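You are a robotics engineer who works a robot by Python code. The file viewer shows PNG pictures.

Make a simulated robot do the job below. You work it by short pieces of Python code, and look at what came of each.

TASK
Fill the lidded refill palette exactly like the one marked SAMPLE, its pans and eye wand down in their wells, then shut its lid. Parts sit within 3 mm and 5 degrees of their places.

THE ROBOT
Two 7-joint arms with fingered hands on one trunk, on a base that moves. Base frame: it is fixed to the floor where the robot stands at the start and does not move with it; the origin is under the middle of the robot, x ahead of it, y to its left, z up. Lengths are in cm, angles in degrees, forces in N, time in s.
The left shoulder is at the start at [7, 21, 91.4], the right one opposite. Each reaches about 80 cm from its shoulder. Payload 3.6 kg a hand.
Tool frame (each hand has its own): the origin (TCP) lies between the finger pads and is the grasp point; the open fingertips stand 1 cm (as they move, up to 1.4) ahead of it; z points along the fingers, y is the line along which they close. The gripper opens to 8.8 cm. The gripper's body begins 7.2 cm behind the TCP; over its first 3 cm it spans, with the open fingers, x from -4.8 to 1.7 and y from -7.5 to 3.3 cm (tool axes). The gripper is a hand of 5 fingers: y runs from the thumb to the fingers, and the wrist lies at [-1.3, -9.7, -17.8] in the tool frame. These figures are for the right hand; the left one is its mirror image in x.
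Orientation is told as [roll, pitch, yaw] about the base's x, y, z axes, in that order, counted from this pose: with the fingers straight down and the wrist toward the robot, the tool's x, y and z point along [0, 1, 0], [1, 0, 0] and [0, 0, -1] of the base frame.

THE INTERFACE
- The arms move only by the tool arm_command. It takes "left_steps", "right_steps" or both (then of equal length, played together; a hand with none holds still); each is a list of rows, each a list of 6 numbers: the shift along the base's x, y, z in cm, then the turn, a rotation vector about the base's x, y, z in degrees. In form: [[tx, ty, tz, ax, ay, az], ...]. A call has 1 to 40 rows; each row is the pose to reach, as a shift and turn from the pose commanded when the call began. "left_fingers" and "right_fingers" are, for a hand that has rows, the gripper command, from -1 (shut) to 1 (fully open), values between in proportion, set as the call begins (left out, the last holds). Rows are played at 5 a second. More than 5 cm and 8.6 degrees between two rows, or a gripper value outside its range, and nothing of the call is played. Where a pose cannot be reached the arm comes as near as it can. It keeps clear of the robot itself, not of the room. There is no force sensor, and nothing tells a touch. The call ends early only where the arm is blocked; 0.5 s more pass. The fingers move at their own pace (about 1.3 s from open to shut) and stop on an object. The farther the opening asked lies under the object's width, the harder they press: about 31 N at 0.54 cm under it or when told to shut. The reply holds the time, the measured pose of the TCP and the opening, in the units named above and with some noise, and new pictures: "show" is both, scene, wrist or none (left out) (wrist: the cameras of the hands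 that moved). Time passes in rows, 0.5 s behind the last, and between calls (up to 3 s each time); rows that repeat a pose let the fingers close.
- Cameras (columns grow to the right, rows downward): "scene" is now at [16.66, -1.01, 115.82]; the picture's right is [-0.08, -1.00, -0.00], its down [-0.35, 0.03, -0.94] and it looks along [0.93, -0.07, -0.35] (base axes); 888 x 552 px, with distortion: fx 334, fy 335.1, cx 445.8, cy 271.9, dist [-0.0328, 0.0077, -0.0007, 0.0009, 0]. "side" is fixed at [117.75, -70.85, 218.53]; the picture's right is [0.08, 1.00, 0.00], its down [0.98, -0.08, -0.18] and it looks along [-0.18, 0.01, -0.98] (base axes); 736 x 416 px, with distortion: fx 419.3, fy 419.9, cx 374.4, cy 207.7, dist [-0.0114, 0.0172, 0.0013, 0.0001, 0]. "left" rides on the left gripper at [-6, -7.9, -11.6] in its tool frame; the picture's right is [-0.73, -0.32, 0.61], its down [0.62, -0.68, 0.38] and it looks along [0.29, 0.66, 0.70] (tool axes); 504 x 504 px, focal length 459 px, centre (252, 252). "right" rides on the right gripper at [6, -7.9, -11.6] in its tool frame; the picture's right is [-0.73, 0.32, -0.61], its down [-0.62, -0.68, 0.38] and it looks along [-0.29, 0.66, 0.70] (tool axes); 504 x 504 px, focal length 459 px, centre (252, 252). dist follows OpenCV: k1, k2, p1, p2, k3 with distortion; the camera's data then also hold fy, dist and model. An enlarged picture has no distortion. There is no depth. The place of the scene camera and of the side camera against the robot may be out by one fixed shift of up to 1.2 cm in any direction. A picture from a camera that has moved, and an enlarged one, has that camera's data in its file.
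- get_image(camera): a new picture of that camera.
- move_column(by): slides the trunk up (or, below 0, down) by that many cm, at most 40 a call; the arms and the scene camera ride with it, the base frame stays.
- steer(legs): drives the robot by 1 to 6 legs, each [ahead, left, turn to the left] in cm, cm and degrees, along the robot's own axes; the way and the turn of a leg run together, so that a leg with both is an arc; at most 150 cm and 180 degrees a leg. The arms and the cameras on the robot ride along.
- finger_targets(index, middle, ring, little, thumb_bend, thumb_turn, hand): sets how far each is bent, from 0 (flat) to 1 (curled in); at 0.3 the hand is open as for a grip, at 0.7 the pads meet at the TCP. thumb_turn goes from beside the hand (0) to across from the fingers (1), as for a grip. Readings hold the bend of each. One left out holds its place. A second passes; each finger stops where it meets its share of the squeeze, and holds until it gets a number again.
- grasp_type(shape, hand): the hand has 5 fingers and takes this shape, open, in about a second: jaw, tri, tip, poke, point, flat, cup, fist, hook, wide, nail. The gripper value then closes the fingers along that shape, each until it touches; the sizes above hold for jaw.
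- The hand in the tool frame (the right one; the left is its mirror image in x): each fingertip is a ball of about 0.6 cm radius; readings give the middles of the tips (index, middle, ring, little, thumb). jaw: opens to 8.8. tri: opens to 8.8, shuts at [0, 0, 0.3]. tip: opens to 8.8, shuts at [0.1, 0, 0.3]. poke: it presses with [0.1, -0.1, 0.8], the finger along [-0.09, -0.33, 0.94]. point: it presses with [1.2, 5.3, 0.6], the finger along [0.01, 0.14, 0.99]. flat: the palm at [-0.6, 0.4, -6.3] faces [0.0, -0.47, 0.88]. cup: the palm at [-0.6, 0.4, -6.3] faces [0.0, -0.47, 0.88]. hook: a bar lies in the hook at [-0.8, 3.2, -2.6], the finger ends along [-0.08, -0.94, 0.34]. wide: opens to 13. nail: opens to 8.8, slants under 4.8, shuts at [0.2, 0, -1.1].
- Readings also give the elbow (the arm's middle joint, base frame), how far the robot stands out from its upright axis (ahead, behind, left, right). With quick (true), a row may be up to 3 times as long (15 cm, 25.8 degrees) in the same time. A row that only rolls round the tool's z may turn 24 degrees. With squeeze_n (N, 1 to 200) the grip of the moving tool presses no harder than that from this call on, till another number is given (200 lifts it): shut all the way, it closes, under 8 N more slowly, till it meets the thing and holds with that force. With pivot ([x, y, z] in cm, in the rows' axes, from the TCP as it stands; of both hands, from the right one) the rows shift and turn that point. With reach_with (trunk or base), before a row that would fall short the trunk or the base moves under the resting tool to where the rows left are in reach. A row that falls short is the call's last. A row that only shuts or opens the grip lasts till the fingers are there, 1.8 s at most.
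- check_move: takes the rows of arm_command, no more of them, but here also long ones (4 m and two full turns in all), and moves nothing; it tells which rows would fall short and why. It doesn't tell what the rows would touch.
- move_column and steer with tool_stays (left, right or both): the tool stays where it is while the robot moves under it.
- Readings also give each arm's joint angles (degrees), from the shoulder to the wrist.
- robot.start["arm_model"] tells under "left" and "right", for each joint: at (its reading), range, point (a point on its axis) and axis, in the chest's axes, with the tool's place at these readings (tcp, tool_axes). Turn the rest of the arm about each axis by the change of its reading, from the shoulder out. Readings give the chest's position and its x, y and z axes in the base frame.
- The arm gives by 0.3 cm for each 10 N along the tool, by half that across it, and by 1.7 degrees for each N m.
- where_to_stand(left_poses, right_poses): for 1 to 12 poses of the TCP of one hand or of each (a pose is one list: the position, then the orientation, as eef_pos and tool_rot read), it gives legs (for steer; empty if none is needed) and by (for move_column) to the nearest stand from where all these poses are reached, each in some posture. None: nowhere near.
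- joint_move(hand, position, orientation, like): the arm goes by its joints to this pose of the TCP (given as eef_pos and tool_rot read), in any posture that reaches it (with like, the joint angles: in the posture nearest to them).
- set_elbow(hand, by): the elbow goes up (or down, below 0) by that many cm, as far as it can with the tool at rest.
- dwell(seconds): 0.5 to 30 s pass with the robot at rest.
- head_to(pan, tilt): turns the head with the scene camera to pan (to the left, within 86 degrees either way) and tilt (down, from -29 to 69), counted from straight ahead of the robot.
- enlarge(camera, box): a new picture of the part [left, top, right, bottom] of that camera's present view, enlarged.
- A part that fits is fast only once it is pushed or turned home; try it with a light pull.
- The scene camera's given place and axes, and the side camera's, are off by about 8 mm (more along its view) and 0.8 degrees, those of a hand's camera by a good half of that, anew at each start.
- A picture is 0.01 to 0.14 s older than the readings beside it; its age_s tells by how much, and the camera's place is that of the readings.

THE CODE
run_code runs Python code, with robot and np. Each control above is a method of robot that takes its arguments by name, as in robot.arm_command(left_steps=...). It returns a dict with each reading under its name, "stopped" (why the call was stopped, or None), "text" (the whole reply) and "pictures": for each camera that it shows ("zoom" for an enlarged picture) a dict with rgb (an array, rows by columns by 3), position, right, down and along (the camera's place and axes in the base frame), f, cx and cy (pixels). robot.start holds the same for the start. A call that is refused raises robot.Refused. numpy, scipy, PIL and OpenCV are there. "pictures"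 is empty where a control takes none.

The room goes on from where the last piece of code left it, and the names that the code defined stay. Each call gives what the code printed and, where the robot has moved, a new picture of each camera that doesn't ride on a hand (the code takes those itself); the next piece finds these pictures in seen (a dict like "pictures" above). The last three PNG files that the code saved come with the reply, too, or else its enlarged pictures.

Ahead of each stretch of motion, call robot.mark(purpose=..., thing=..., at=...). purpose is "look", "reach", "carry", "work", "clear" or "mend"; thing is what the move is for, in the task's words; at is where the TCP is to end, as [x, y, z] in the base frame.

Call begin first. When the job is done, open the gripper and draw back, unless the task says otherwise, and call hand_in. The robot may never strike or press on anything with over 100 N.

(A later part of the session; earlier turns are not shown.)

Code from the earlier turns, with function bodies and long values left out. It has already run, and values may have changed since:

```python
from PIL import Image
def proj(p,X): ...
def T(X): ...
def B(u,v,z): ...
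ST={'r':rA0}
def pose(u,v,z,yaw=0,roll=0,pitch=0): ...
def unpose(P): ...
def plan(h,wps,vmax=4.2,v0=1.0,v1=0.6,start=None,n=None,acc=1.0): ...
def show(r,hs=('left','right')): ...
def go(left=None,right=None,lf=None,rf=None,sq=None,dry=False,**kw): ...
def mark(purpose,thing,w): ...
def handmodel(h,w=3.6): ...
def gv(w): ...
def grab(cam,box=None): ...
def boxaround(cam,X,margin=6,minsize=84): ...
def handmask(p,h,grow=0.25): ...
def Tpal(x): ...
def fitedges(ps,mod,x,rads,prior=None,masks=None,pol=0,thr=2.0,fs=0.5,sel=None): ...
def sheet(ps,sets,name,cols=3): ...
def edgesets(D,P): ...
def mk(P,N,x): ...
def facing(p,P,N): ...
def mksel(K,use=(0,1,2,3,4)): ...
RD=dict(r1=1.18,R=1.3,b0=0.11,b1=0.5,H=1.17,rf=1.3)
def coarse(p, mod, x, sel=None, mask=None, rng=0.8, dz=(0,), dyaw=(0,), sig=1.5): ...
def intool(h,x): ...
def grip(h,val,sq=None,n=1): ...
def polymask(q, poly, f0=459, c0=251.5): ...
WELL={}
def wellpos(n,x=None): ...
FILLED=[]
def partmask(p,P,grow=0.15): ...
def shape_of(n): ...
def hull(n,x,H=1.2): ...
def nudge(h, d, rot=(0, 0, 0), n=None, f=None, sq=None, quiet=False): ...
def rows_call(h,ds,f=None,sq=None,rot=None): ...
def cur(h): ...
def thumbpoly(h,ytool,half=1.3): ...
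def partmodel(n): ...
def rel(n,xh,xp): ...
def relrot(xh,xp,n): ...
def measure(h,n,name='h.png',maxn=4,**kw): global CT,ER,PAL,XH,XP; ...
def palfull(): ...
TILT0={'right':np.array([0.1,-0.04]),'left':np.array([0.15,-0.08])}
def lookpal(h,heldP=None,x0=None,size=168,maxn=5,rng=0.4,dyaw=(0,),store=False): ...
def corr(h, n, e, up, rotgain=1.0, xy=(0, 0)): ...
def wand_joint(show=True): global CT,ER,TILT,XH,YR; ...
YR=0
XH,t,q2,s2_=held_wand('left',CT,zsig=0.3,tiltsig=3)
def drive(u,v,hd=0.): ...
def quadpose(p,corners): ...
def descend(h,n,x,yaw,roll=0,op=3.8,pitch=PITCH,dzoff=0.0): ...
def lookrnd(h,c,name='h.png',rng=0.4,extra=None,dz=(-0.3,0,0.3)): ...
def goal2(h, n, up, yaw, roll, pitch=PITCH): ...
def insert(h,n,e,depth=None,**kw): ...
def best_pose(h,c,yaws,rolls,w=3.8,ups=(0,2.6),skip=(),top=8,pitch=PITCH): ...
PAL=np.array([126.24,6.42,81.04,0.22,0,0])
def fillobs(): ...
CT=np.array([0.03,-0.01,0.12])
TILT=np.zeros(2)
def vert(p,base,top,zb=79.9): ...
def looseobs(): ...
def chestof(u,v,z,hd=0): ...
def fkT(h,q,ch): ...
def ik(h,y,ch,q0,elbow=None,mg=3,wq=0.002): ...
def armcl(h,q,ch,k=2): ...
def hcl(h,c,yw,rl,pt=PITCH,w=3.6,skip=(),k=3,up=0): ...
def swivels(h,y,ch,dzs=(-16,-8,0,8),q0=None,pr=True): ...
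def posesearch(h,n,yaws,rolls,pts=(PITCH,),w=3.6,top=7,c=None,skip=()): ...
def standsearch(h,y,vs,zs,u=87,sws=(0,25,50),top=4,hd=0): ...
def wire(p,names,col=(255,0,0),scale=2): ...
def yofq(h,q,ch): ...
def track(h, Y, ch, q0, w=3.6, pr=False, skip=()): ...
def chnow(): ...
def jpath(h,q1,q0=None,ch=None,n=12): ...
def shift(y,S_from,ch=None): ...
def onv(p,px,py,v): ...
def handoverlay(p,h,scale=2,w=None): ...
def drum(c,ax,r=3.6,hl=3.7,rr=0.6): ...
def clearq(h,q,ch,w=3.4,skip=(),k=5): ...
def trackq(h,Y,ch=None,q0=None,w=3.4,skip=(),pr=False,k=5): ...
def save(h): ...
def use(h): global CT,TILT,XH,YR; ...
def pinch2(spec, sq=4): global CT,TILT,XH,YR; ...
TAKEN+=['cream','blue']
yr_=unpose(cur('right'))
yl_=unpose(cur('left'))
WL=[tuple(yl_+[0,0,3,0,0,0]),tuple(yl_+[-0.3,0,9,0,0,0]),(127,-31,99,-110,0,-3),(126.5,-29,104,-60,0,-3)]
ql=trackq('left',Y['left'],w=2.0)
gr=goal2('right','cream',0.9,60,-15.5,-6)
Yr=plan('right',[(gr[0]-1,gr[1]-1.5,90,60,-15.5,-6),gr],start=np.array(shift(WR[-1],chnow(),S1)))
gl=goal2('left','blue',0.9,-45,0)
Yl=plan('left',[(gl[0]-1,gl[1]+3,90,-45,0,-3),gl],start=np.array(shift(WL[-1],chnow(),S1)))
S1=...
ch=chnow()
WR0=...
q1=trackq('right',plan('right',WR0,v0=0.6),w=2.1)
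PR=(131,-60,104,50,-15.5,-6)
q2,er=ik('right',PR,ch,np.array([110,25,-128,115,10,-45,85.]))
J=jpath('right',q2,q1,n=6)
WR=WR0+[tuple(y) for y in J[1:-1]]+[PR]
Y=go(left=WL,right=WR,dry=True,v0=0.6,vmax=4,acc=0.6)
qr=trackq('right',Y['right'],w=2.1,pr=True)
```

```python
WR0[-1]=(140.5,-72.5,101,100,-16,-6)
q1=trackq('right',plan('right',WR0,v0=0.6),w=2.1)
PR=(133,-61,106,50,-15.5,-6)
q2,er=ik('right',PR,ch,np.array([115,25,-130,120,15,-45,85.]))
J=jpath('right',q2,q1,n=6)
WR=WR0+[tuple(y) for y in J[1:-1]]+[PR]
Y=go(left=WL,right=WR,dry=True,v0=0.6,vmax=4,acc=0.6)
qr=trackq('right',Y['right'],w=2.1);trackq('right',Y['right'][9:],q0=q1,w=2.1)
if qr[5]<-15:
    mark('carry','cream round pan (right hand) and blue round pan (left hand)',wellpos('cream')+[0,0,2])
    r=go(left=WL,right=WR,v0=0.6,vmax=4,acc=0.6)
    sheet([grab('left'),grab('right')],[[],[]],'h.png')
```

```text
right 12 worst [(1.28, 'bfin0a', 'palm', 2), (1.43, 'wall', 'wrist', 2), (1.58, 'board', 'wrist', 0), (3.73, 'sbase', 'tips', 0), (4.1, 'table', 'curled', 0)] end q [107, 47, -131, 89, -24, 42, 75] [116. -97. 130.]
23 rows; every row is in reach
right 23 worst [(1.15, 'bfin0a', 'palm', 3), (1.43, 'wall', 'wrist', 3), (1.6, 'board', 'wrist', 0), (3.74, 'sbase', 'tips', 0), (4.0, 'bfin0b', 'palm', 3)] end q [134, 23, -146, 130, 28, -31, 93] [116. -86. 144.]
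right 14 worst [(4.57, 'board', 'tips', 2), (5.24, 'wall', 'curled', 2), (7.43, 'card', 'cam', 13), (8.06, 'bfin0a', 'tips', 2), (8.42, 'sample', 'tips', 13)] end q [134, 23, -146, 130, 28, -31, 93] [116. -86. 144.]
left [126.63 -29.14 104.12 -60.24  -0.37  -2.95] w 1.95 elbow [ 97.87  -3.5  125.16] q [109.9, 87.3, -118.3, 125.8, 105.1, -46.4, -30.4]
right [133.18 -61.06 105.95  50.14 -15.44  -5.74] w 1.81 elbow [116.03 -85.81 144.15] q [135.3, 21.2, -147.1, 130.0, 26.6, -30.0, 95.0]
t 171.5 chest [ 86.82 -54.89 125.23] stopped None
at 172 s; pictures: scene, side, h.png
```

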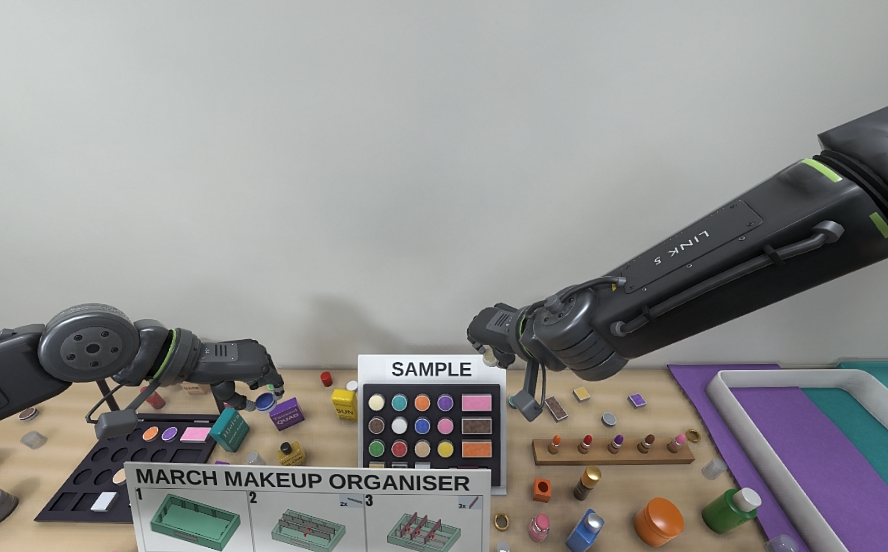

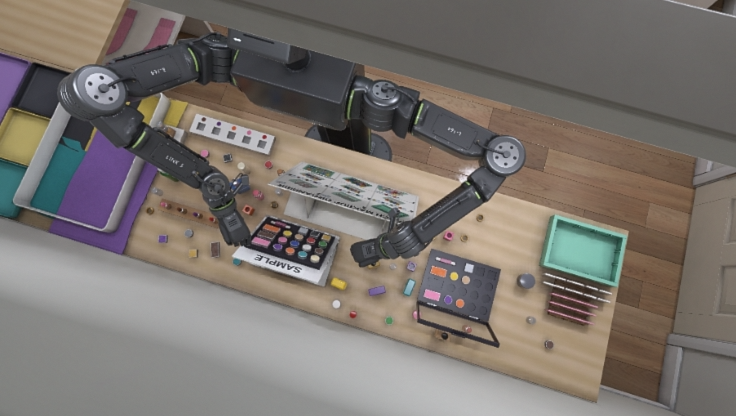

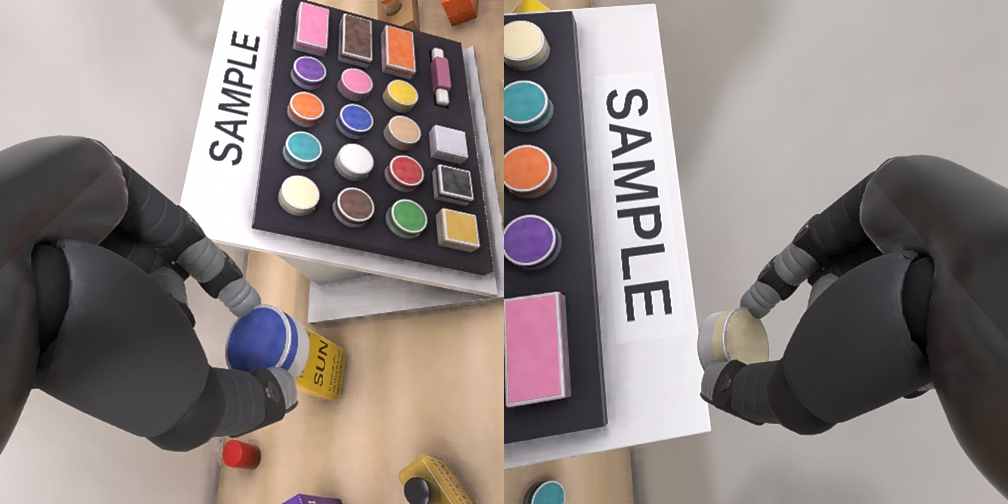

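```python
r=drive(84,5);show(r)
use('right');gr=goal2('right','cream',0.9,50,-15.5,-6)
WRp=[(gr[0]-1.2,gr[1]-1.5,92,50,-15.5,-6),(gr[0]-0.2,gr[1]-0.1,gr[2]+2,50,-15.5,-6),gr]
Y=go(right=WRp,dry=True);trackq('right',Y['right'],w=2.0)
pa=grab('scene',[330,290,560,500]);wire(pa,['palette','lidL','lidR','lidT','tealbox','in_orange','in_tan','in_pinkrect'],scale=1.2).save('s0.png')
```

```text
leg [-2.63, 59.89, 0.11] base [83.83  4.91  0.  ] 0.35 t 175.7 None
left [123.69  31.41 104.07 -59.79  -0.37  -2.96] w 1.99 elbow [ 94.82  56.28 125.31] q [109.9, 87.3, -118.3, 125.7, 105.2, -46.4, -30.5]
right [130.49  -0.74 106.02  50.57 -15.52  -5.72] w 1.81 elbow [113.32 -25.7  144.24] q [135.4, 21.1, -147.1, 129.9, 26.7, -29.9, 95.0]
t 175.7 chest [ 84.08   4.91 125.36] stopped None
11 rows; every row is in reach
right 11 worst [(1.78, 'lidL', 'curled', 10), (2.45, 'lidwin', 'curled', 10), (3.62, 'palette', 'curled', 10), (4.12, 'lipstick', 'curled', 10), (4.92, 'in_orange', 'tips', 10)] end q [90, -4, -143, 92, 13, -42, 103] [121. -12. 123.]
at 176 s; pictures: scene, side, s0.png
```

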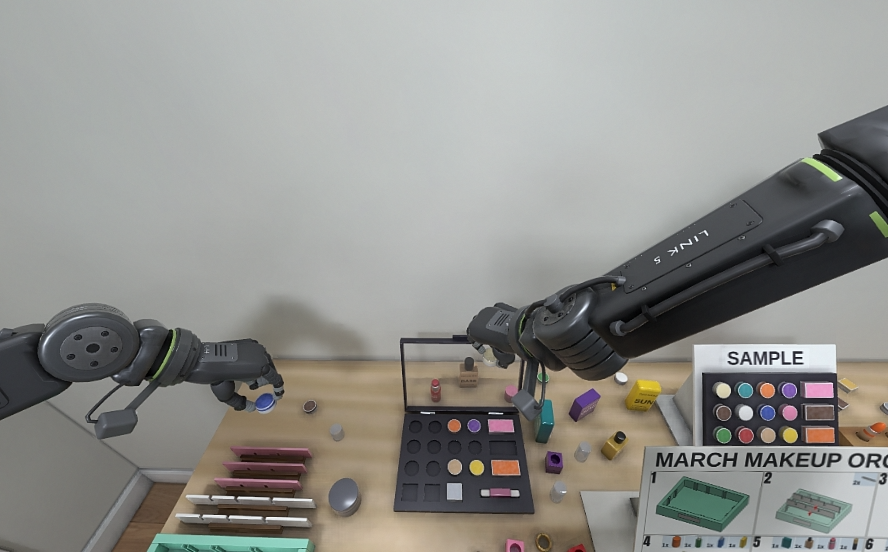

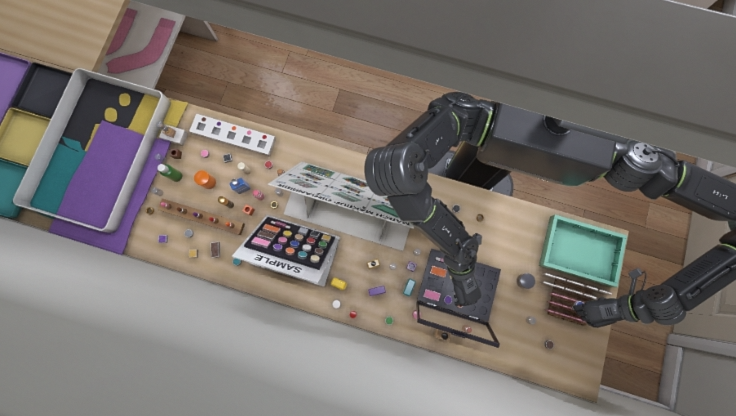

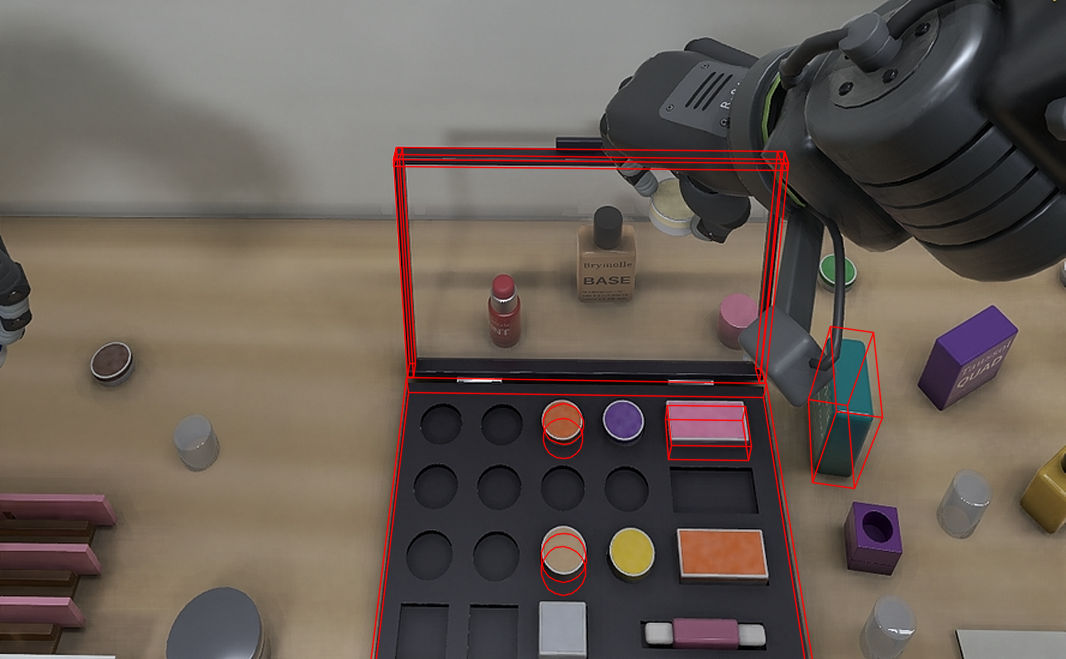

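```python
mark('carry','cream round pan',gr)
go(right=WRp);use('right')
e=measure('right','cream',dz=(-0.2,-0.1,0,0.1,0.2))
```

```text
right [131.84  12.33  83.35  50.07 -15.56  -6.03] w 2.0 elbow [119.94 -19.65 114.55] q [72.5, 11.4, -117.6, 93.7, 14.0, -49.7, 70.3]
t 178.3 chest [ 84.14   5.04 125.15] stopped None
held [131.9   12.11  83.18  50.07   0.41  -1.5 ] (116, 83, 0.43) tool [-0.14 -0.15  0.2 ] yaw in hand 0.0
palette [126.3    6.48  80.82   0.33   0.13   0.08] (434, 382, 0.31)
foot minus well [-0.204, -0.222, 1.061] turn [ 1.28 -0.73  0.  ]
at 178 s; pictures: scene, side, h.png
```

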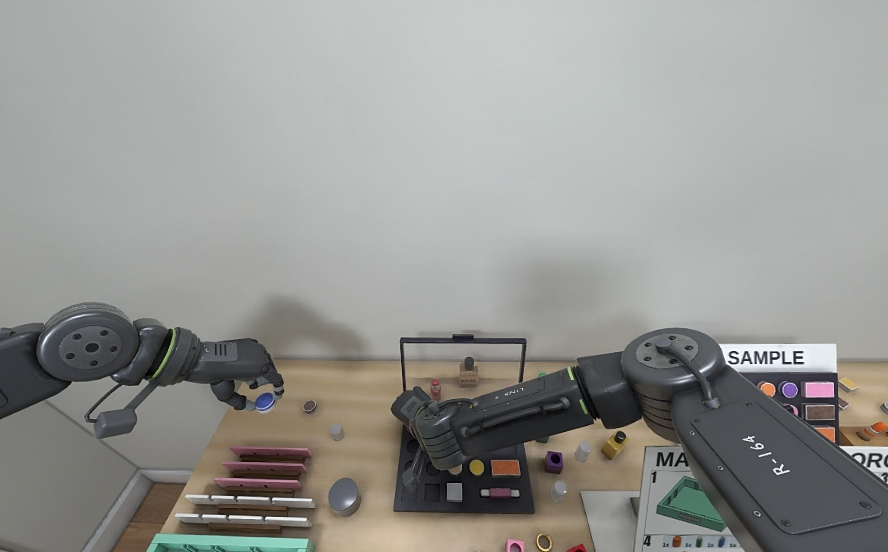

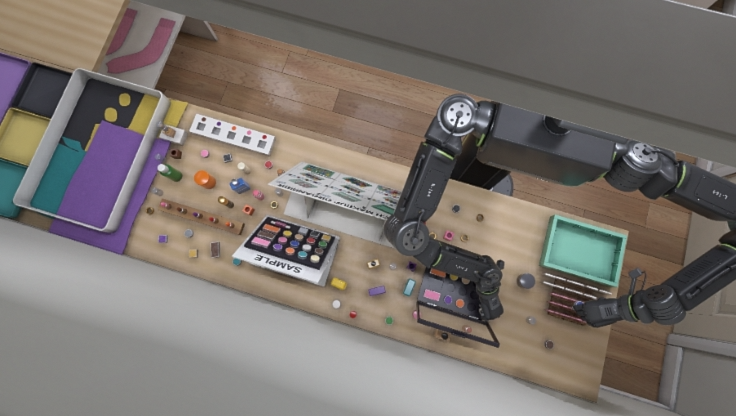

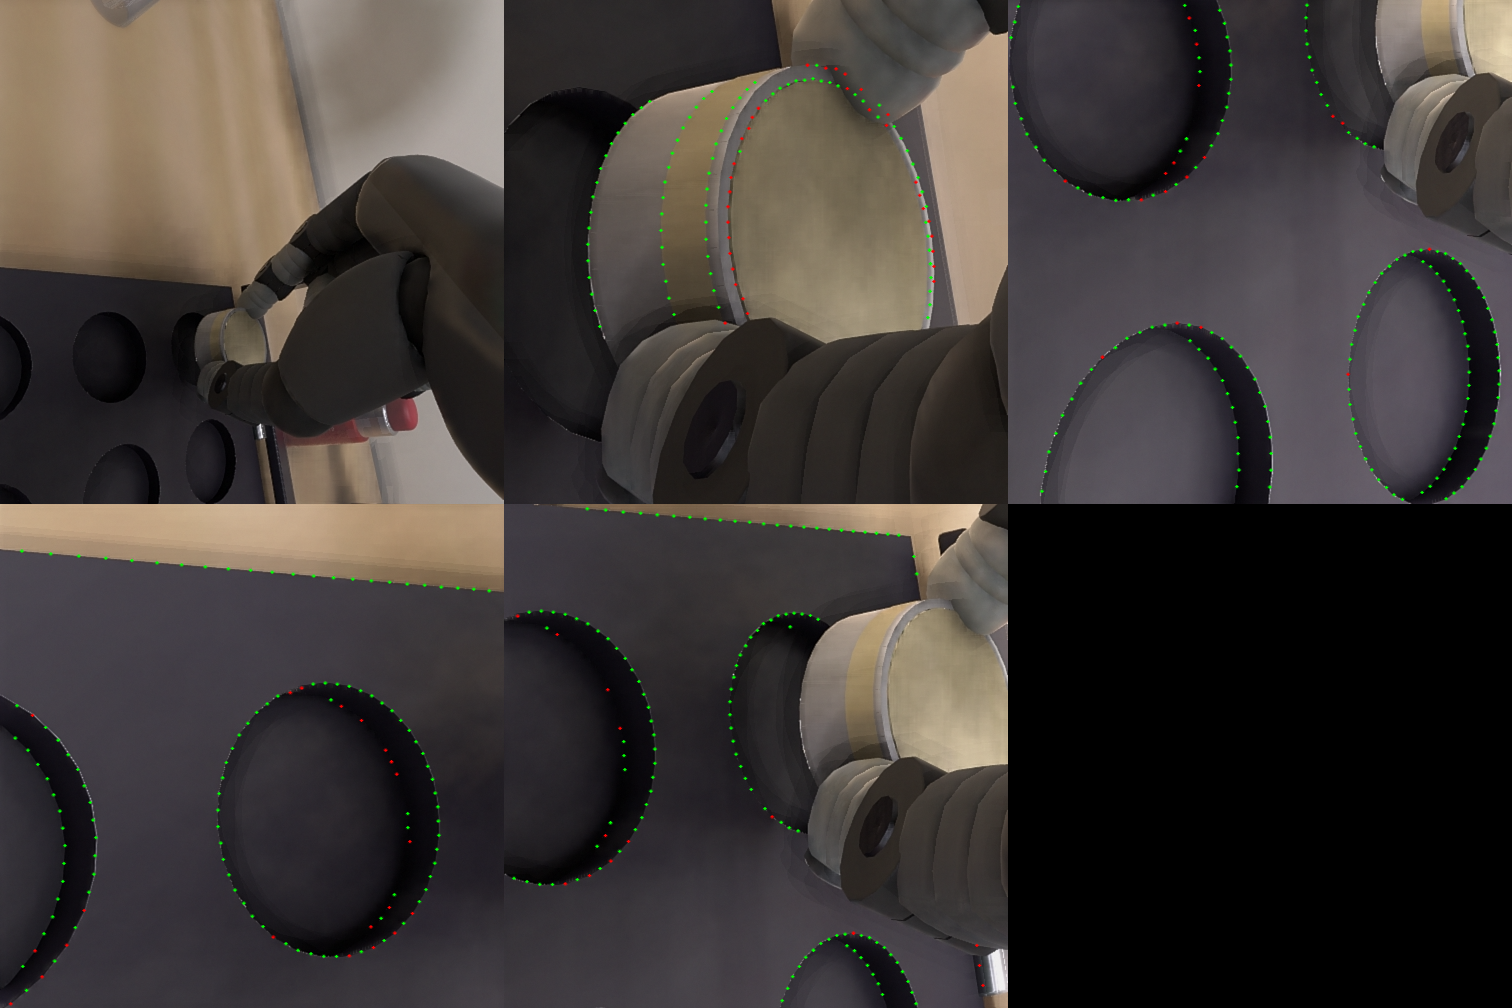

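```python
print(clearq('right',np.array(ST['r']['right_joint angles']),chnow(),2.0))
print(ST['r']['right_fingertips'],RD)
pL=grab('left');print(proj(pL,B(*XH[:3])))
q=grab('right',boxaround('right',hull('cream',XH),8));Image.fromarray(q['rgb']).resize((1008,1008),Image.LANCZOS).save('s1.png')
Image.fromarray(pL['rgb']).save('s0.png')
```

```text
[(2.14, 'lidL', 'curled'), (2.15, 'card', 'elbow'), (2.84, 'lidwin', 'curled'), (3.88, 'palette', 'curled'), (4.46, 'lipstick', 'curled')]
[[-0.04, 1.63, 0.27], [-0.76, -0.34, -4.51], [-2.0, -0.53, -5.19], [-3.06, -0.56, -5.62], [0.0, -1.84, 0.27]] {'r1': 1.18, 'R': 1.3, 'b0': 0.11, 'b1': 0.5, 'H': 1.17, 'rf': 1.3}
[[347.3  209.86]]
at 178 s; pictures: s1.png, s0.png
```

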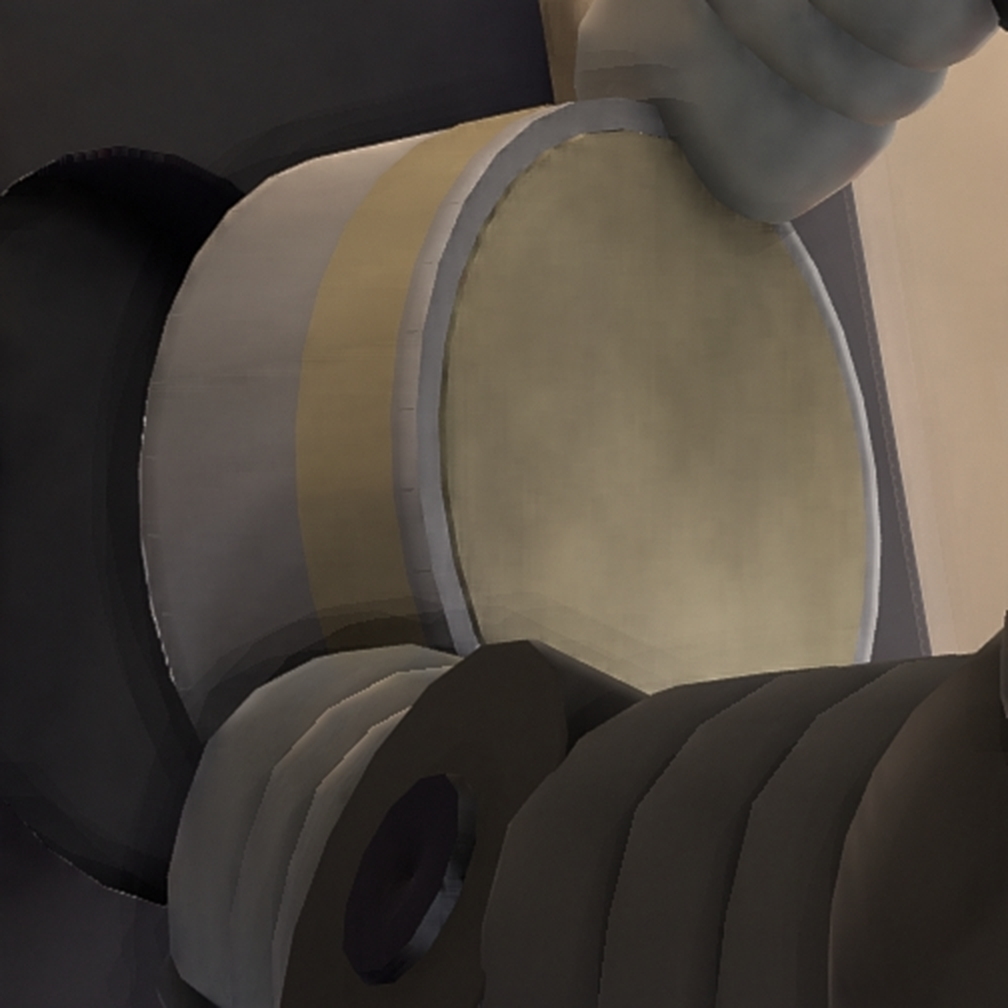

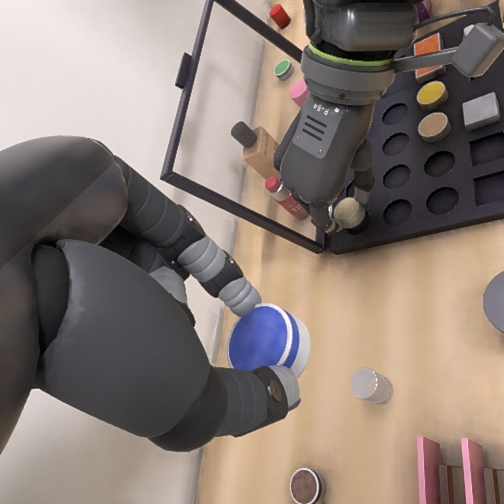

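```python
def twoview(h,n,name='h.png',use_=(0,1,2,3,4)):
    global XH,CT,ER,TILT,YR
    o='left' if h=='right' else 'right'
    Pf,Nf,Kf=palfull();x0=np.r_[XP[:4],TILT0[o]];p=grab(o);oo,R=Tpal(x0);fc=facing(p,Pf@R.T+oo,Nf@R.T)
    k=((Kf!=1)|(fc<-0.3))&((Kf!=2)|(fc<-0.08)|(fc>0.25))&(np.linalg.norm(Pf-WELL[n],axis=1)<9);Pf,Nf=Pf[k],Nf[k];pm_=lambda x:mk(Pf,Nf,x)
    def masks(q,x):
        m=handmask(q,h,0.3)|handmask(q,o,0.3)|partmask(q,hull(n,XH),0.25)
        for f_ in FILLED: m|=partmask(q,hull(f_,np.r_[wellpos(f_,x)+[0,0,0.85],x[3:]],0.9),0.1)
        return m
    c=proj(p,B(*XH[:3]))[0];s=max(84,14/np.linalg.norm(B(*XH[:3])-p['position'])*459);cc=proj(p,pm_(x0)[0]).mean(0)*0.5+c*0.5
    b0=np.clip(cc-s/2,0,504-s);qa=grab(o,[*b0,*(b0+s)]);pr=lambda x:(x[4:]-TILT0[o])/0.1
    xs=coarse(qa,pm_,x0,None,masks(qa,x0),0.7,(0,),(0,),sig=1.5)
    xp,D,st=fitedges([qa],pm_,xs,(4,3,2),masks=[masks(qa,xs)],prior=pr,thr=1.5);print('other cam palette',xp,st);sa_=edgesets(D,pm_(xp)[0])[0]
    o1,R1=Tpal(xp);o2,R2=Tpal(XP);A=R2@R1.T
    def moved(q):
        q=dict(q);q['position']=A@(np.array(q['position'])-o1)+o2
        for k_ in('right','down','along'): q[k_]=A@np.array(q[k_])
        return q
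    P,N,K=partmodel(n);mod=lambda x:mk(P,N,x);Pw=(mod(XH)[0]-o2)@A+o1
    q2_=grab(o,boxaround(o,Pw,10));q2m=moved(q2_);m2=handmask(q2m,h,0.05)
    q1_=grab(h,boxaround(h,mod(XH)[0],12));half=2.5 if abs(YR)>45 and shape_of(n)=='rect' else 1.3;m1=polymask(q1_,thumbpoly(h,CT[1],half))
    rd=shape_of(n)=='round';x00=np.array(XH);pr2=lambda x:np.r_[(x[3]-x00[3])*(10 if rd else 0.05),x[4:]/10]
    ray_=T(B(*XH[:3])-q1_['position']);ray_/=np.linalg.norm(ray_);best=None
    for t in (-0.2,-0.1,0,0.1,0.2,0.3):
        x,D,st=fitedges([q1_,q2m],mod,x00+np.r_[ray_*t,0,0,0],(3,2.5,2),sel=mksel(K,use_),thr=1,prior=pr2,masks=[m1,m2])
        sc=[np.exp(-((((proj(p_,mod(x)[0])-e_)*n_).sum(1)[ok])/0.45)**2).sum() for p_,e_,n_,ok in D]
        print(t,x,np.round(sc,1))
        if best is None or sum(sc)>best[0]:best=(sum(sc),x,D)
    XH=best[1];CT=intool(h,XH)[0].copy();TILT=XH[4:].copy();e=rel(n,XH,XP);ER=relrot(XH,XP,n);print('two views: tool',CT,'foot minus well',e.round(3).tolist(),'turn',ER)
    ss=edgesets(best[2],mod(XH)[0]);sheet([q1_,q2m,qa],[ss[0],ss[1],sa_],name);return e
e2=twoview('right','cream')
```

```text
other cam palette [126.17   6.36  81.08   0.24  -0.    -0.14] (336, 329, 0.17)
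-0.2 [131.79  12.09  83.28  50.07  -0.18  -0.73] [35.7 12.8]
-0.1 [131.91  12.11  83.17  50.07   0.44  -1.52] [44.9 17. ]
0 [131.92  12.11  83.16  50.07   0.39  -1.51] [43.2 17.5]
0.1 [132.01  12.12  83.09  50.07   0.69  -2.29] [44.7 16.7]
0.2 [132.05  12.13  83.08  50.07  -0.49  -1.47] [34.9 22.7]
0.3 [132.16  12.15  82.99  50.07  -0.17  -2.16] [38.  59.8]
two views: tool [-0.25  0.03  0.45] foot minus well [0.076, -0.18, 0.864] turn [ 1.41 -1.6   0.  ]
at 178 s; pictures: h.png
```

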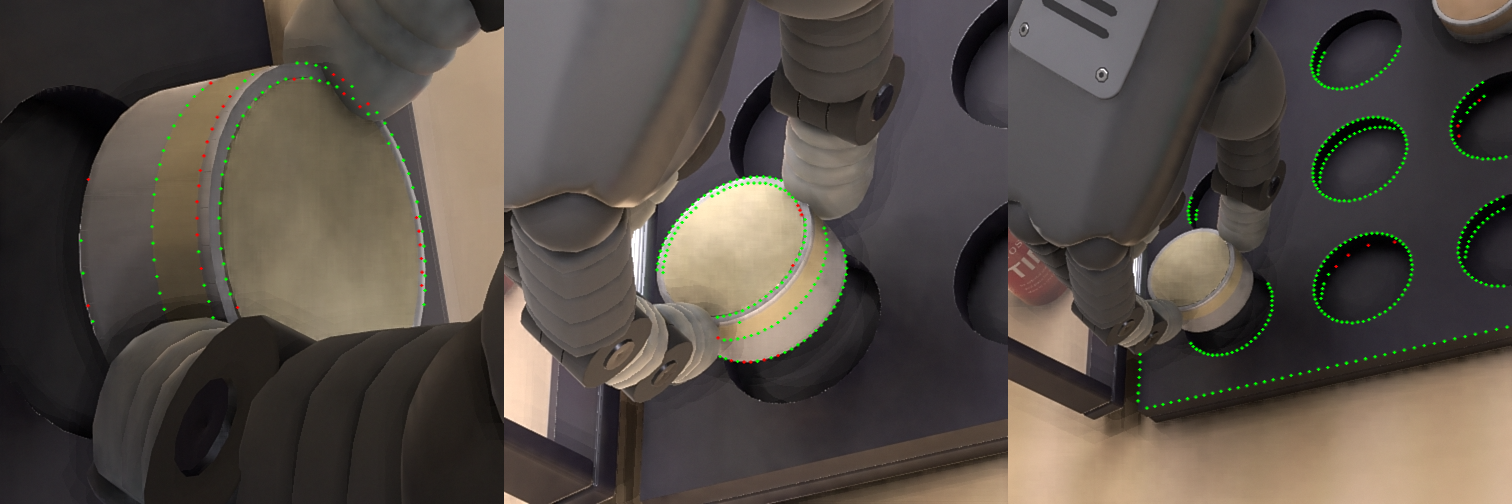

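```python
def measure2(h,n,name='h.png',**kw):
    global XP,PAL,XH
    pos,R=cur(h);XH=np.r_[T(pos+R@CT),unpose(cur(h))[3]+(0 if shape_of(n)=='round' else YR),TILT]
    XP,ps,sets=lookpal(h,hull(n,XH),maxn=4);PAL=np.r_[XP[:4],0,0];return twoview(h,n,name,**kw)
e=e2
d,rot=corr('right','cream',e,0.14,0.8);TILT=TILT*0.2
nudge('right',d,rot,n=2);e=measure2('right','cream')
print(clearq('right',np.array(ST['r']['right_joint angles']),chnow(),2.0))
```

```text
t 179.2 right [131.86  12.7   82.67  50.09 -15.17  -4.16] moved [ 0.02  0.37 -0.68] asked [-0.04  0.21 -0.72] w 2.0
palette [126.34   6.52  80.91   0.37   0.14   0.06] (444, 403, 0.3)
other cam palette [126.17   6.34  81.08   0.22  -0.01  -0.12] (299, 291, 0.16)
-0.2 [132.04  12.49  82.41  50.09   0.95  -0.32] [37.  19.9]
-0.1 [132.17  12.51  82.31  50.09   0.32  -0.21] [35.1 64.2]
0 [132.17  12.51  82.31  50.09   0.31  -0.17] [34.4 64.7]
0.1 [132.17  12.51  82.3   50.09   0.29  -0.2 ] [36.2 64.1]
0.2 [132.25  12.52  82.24  50.09   0.3   -0.76] [30.9 20.5]
0.3 [132.37  12.53  82.16  50.09  -0.17  -0.6 ] [30.6 20.2]
two views: tool [-0.25  0.03  0.45] foot minus well [0.023, 0.108, 0.088] turn [0.2  0.04 0.  ]
[(1.63, 'card', 'elbow'), (1.7, 'lidL', 'curled'), (2.51, 'lidwin', 'curled'), (3.07, 'palette', 'curled'), (4.32, 'lipstick', 'curled')]
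at 179 s; pictures: scene, side, h.png
```

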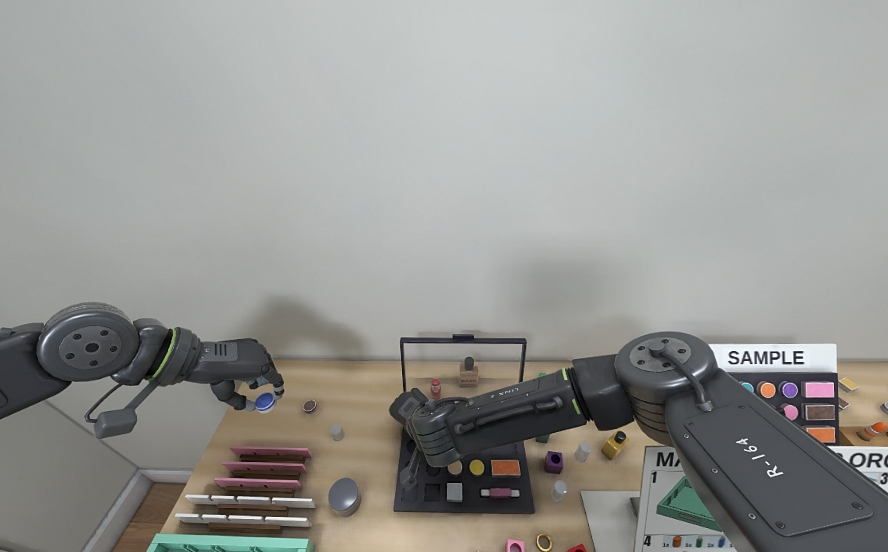

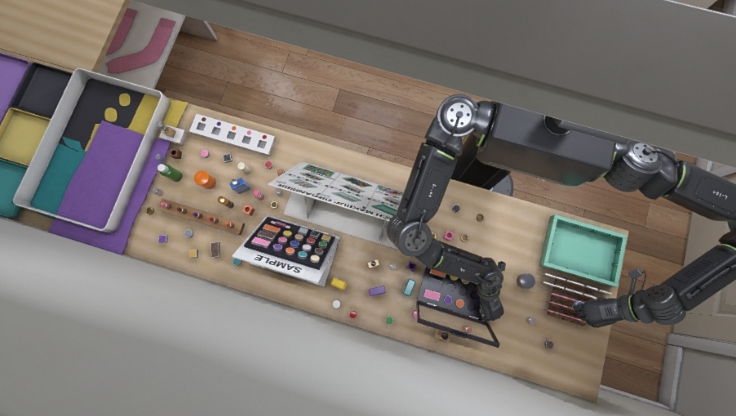

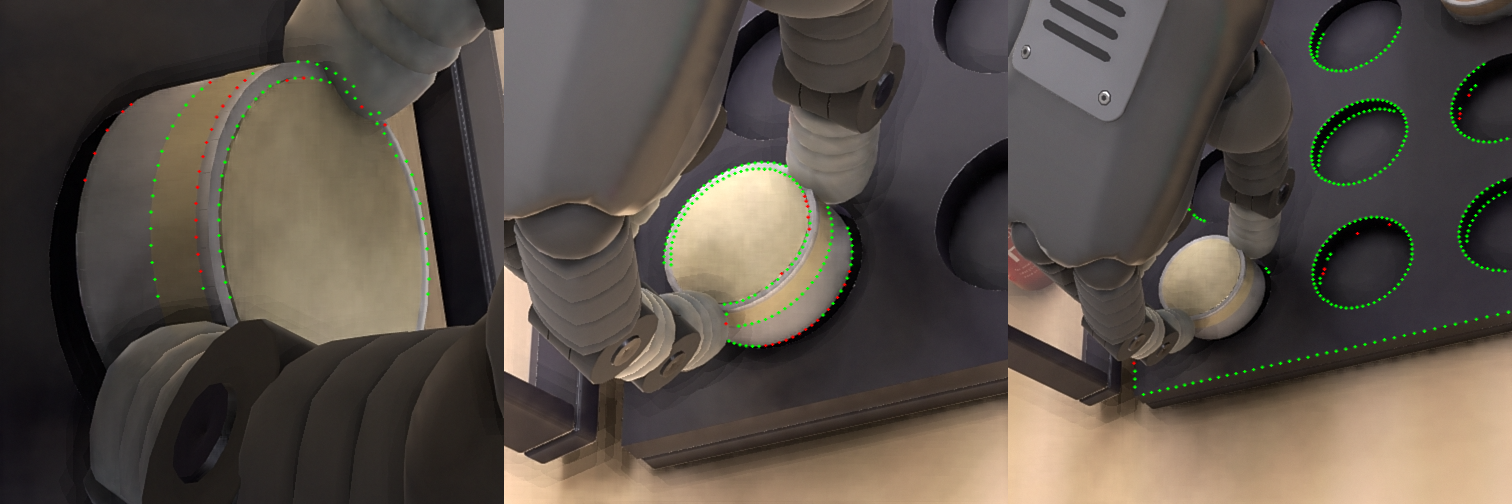

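```python
c=-0.85*e[:2]
rows_call('right',[(c[0],c[1],-0.02),(c[0],c[1],-0.22),(c[0],c[1],-0.42)]);e=measure2('right','cream',use_=(0,1,2,3))
print(clearq('right',np.array(ST['r']['right_joint angles']),chnow(),2.0))
```

```text
t 180.2 right [131.77  12.64  82.43  50.14 -15.31  -4.07] moved [-0.09 -0.06 -0.24] asked [-0.02 -0.09 -0.42] w 2.0
palette [126.23   6.51  81.01   0.4    0.08   0.  ] (452, 405, 0.31)
other cam palette [126.16   6.36  81.09   0.25  -0.    -0.13] (297, 287, 0.17)
-0.2 [131.94  12.44  82.19  50.14   0.26   0.63] [17.5 20.7]
-0.1 [132.09  12.43  82.08  50.14  -0.5   -0.01] [24.7 70.6]
0 [132.09  12.43  82.08  50.14  -0.53  -0.02] [25.2 69.7]
0.1 [132.09  12.43  82.08  50.14  -0.33   0.12] [23.9 67. ]
0.2 [132.19  12.45  82.    50.14   0.02  -0.67] [27.5 18.9]
0.3 [132.32  12.47  81.9   50.14  -0.48  -0.52] [30.7 16.7]
two views: tool [-0.27  0.02  0.44] foot minus well [0.059, 0.029, -0.235] turn [-0.4  -0.39  0.  ]
[(1.31, 'card', 'elbow'), (1.65, 'lidL', 'curled'), (2.45, 'lidwin', 'curled'), (2.69, 'palette', 'curled'), (4.29, 'lipstick', 'curled')]
at 180 s; pictures: scene, side, h.png
```

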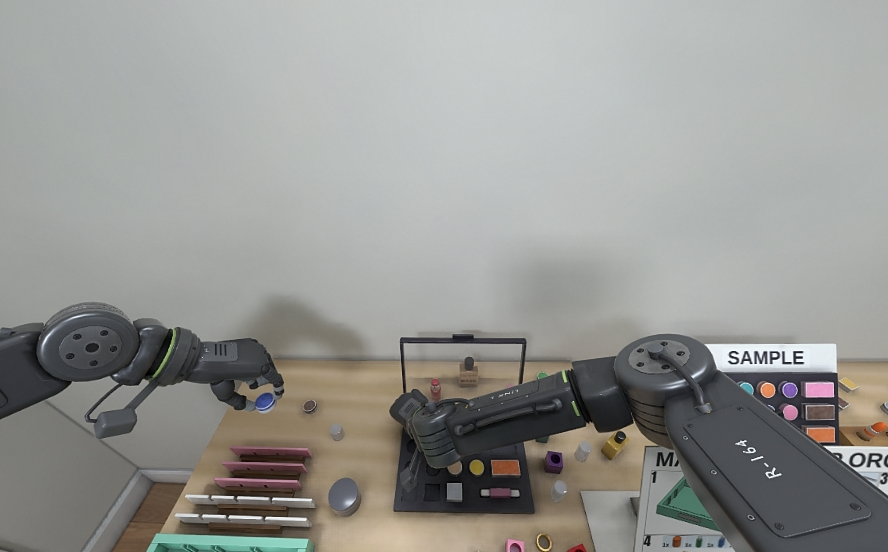

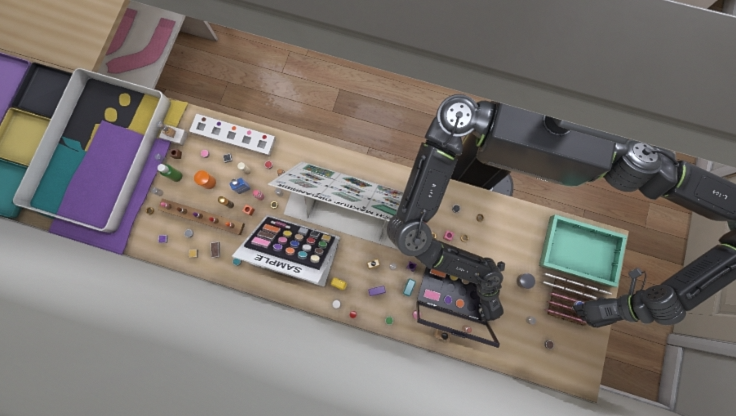

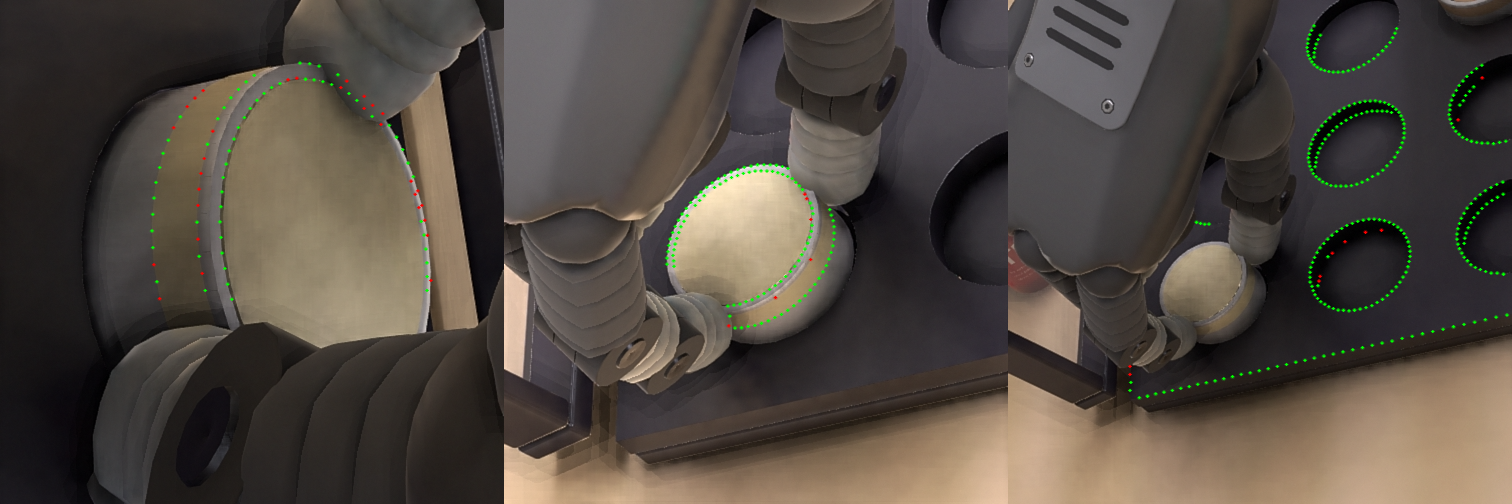

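```python
mark('clear','cream round pan',unpose(cur('right')))
grip('right',gv(3.3))
CT=intool('right',np.r_[wellpos('cream')+[0,0,0.83],0,0,0])[0];TILT=np.zeros(2)
e=measure2('right','cream',use_=(0,1,2,3))
```

```text
t 181.9 w 3.46 tips [0.04, 2.33, 0.28] [0.02, -2.57, 0.25] [131.76  12.67  82.44  50.13 -15.28  -4.  ]
palette [126.24   6.49  81.05   0.41   0.09   0.05] (401, 359, 0.37)
other cam palette [126.16   6.36  81.08   0.22  -0.    -0.15] (289, 284, 0.16)
-0.2 [131.91  12.4   81.95  50.13  -1.92  -0.31] [16.7 30.4]
-0.1 [131.93  12.38  81.92  50.13  -1.92  -1.7 ] [28.7 25.8]
0 [132.07  12.39  81.87  50.13  -1.01   0.14] [30.7 79.7]
0.1 [132.07  12.39  81.87  50.13  -0.99  -0.03] [32.2 76.9]
0.2 [132.17  12.41  81.77  50.13   0.04  -0.59] [37.  21.3]
0.3 [132.22  12.41  81.72  50.13   0.33  -0.84] [34.7 16.6]
two views: tool [-0.25 -0.06  0.65] foot minus well [0.034, -0.005, -0.481] turn [-0.84 -0.73  0.  ]
at 182 s; pictures: scene, side, h.png
```

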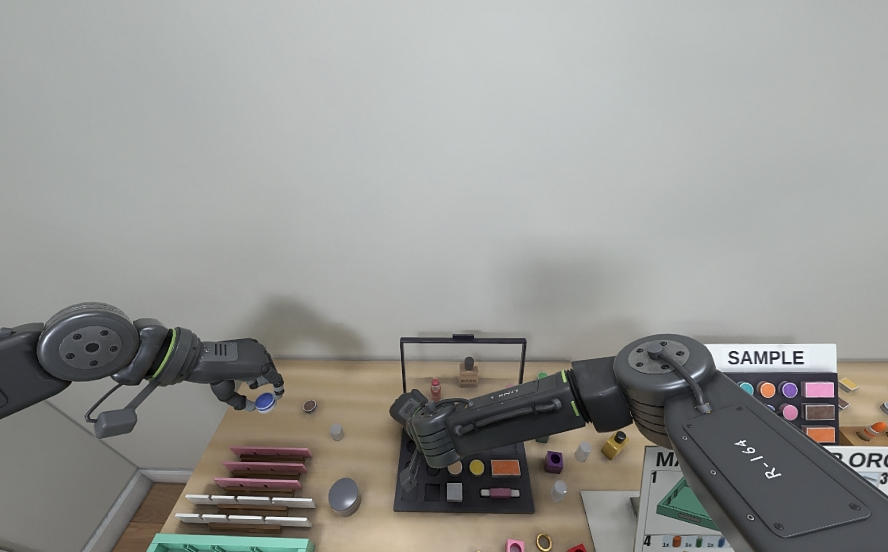

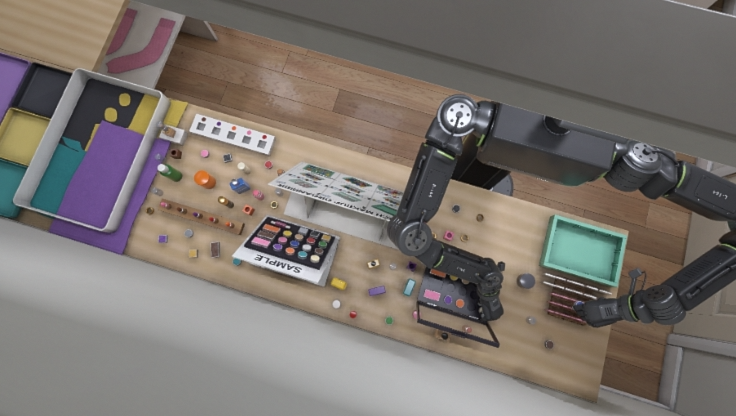

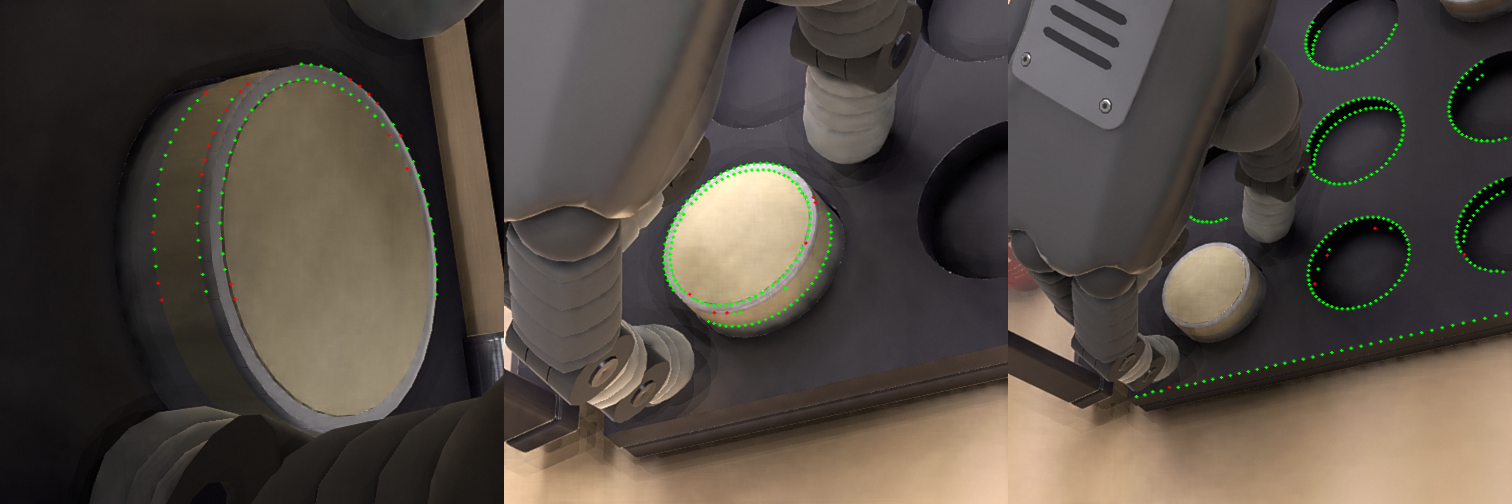

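```python
FILLED.append('cream');fillobs();PAL=np.array([126.17,6.37,81.07,0.22,0,0])
def handgap(Y,wl=2,wr=3.4):
    out=[]
    for yl,yr in zip(Y['left'],Y['right']):
        S=[]
        for h,y,w in(('left',yl,wl),('right',yr,wr)):
            p,R=pose(*y);A=np.vstack(list(handmodel(h,w).values()));S.append(np.c_[A[:,:3]@R.T+p,A[:,3]])
        out.append((np.linalg.norm(S[0][:,None,:3]-S[1][None,:,:3],axis=2)-S[0][:,3][:,None]-S[1][:,3][None]).min())
    print('gap between hands',round(min(out),1),int(np.argmin(out)))
y=unpose(cur('right'))
WR=[tuple(y+[-0.3,-0.2,3,0,0,0]),(130,7,93,48,-10,-4),(130,-6,102,46,-3,-3),(131,-14,104,45,0,-3)]
use('left');gl=goal2('left','blue',0.9,-45,0)
WL=[(124,27,100,-57,0,-3),(126,12,90,-48,0,-3),(gl[0]-0.2,gl[1]+0.5,gl[2]+2,-45,0,-3),gl]
Y=go(left=WL,right=WR,dry=True,v0=0.7);trackq('right',Y['right']);trackq('left',Y['left'],w=2);handgap(Y)
```

```text
14 rows; every row is in reach
right 14 worst [(0.65, 'in_cream', 'tips', 0), (1.66, 'lidL', 'curled', 0), (1.87, 'card', 'elbow', 0), (2.47, 'lidwin', 'curled', 0), (3.36, 'palette', 'curled', 0)] end q [111, 67, -122, 122, 81, -35, 13] [105. -43. 129.]
left 14 worst [(1.48, 'in_tan', 'tips', 13), (1.69, 'in_orange', 'tips', 13), (2.34, 'in_purple', 'tips', 13), (3.67, 'palette', 'curled', 13), (3.91, 'in_yellow', 'tips', 13)] end q [63, 30, -104, 104, 24, -43, 57] [115.  39. 112.]
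gap between hands 9.5 5
at 182 s; pictures: scene, side
```

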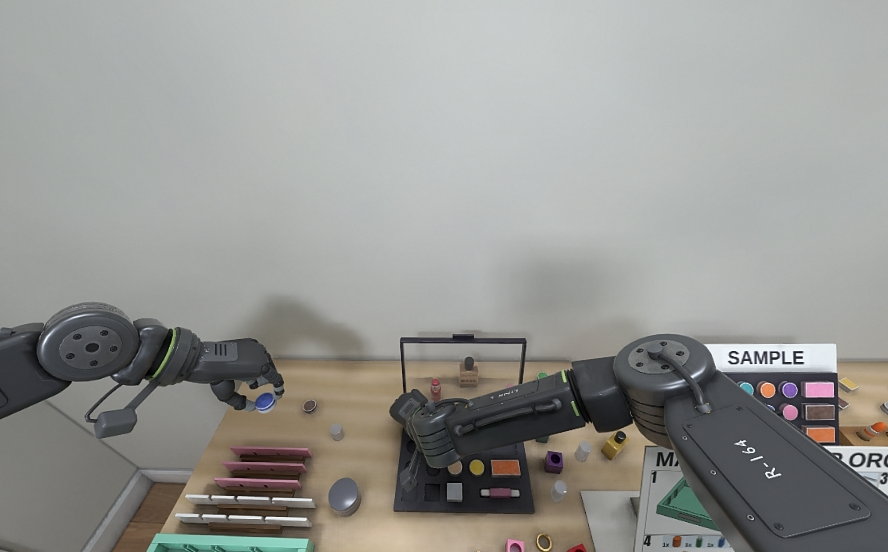

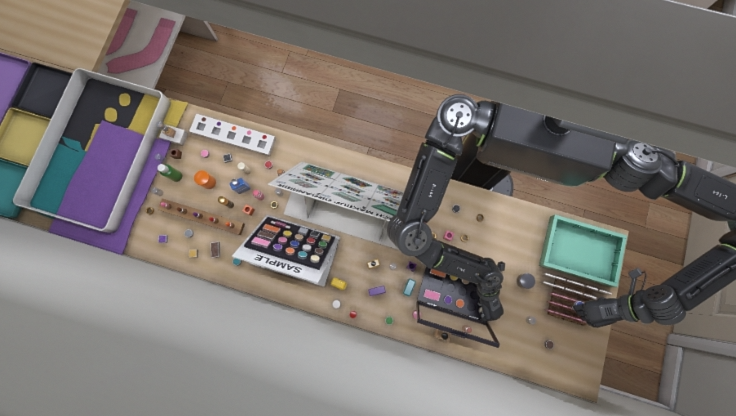

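```python
WR=[tuple(y+[-0.3,-0.2,3,0,0,0]),(131,10.5,92,49,-12,-4),(130.5,0,101,47,-5,-3),(131,-14,104,45,0,-3)]
Y=go(left=WL,right=WR,dry=True,v0=0.7);trackq('right',Y['right']);handgap(Y)
mark('carry','blue round pan',gl)
go(left=WL,right=WR,v0=0.7);use('left')
e=measure('left','blue',dz=(-0.1,0,0.1))
```

```text
14 rows; every row is in reach
right 14 worst [(0.68, 'in_cream', 'tips', 0), (1.68, 'lidL', 'curled', 0), (1.88, 'card', 'elbow', 0), (2.49, 'lidwin', 'curled', 0), (3.39, 'palette', 'curled', 0)] end q [108, 68, -119, 122, 81, -36, 13] [105. -43. 128.]
gap between hands 8.4 4
left [128.42   4.36  83.65 -45.09  -0.02  -2.8 ] w 1.99 elbow [115.13  38.99 112.68] q [64.3, 30.1, -105.8, 103.8, 24.0, -41.6, 58.4]
right [131.1  -14.09 103.69  44.95   0.04  -3.23] w 3.21 elbow [105.01 -43.35 128.61] q [108.4, 67.3, -120.1, 122.4, 79.0, -35.7, 14.9]
t 186.1 chest [ 84.18   4.82 125.28] stopped None
held [128.38   4.38  83.32 -45.09   0.04   0.97] (118, 103, 0.33) tool [-0.02 -0.06  0.33] yaw in hand 0.0
palette [126.19   6.28  81.07   0.27   0.02  -0.22] (530, 522, 0.24)
foot minus well [0.22, 0.058, 0.942] turn [0.71 0.87 0.  ]
at 186 s; pictures: scene, side, h.png
```

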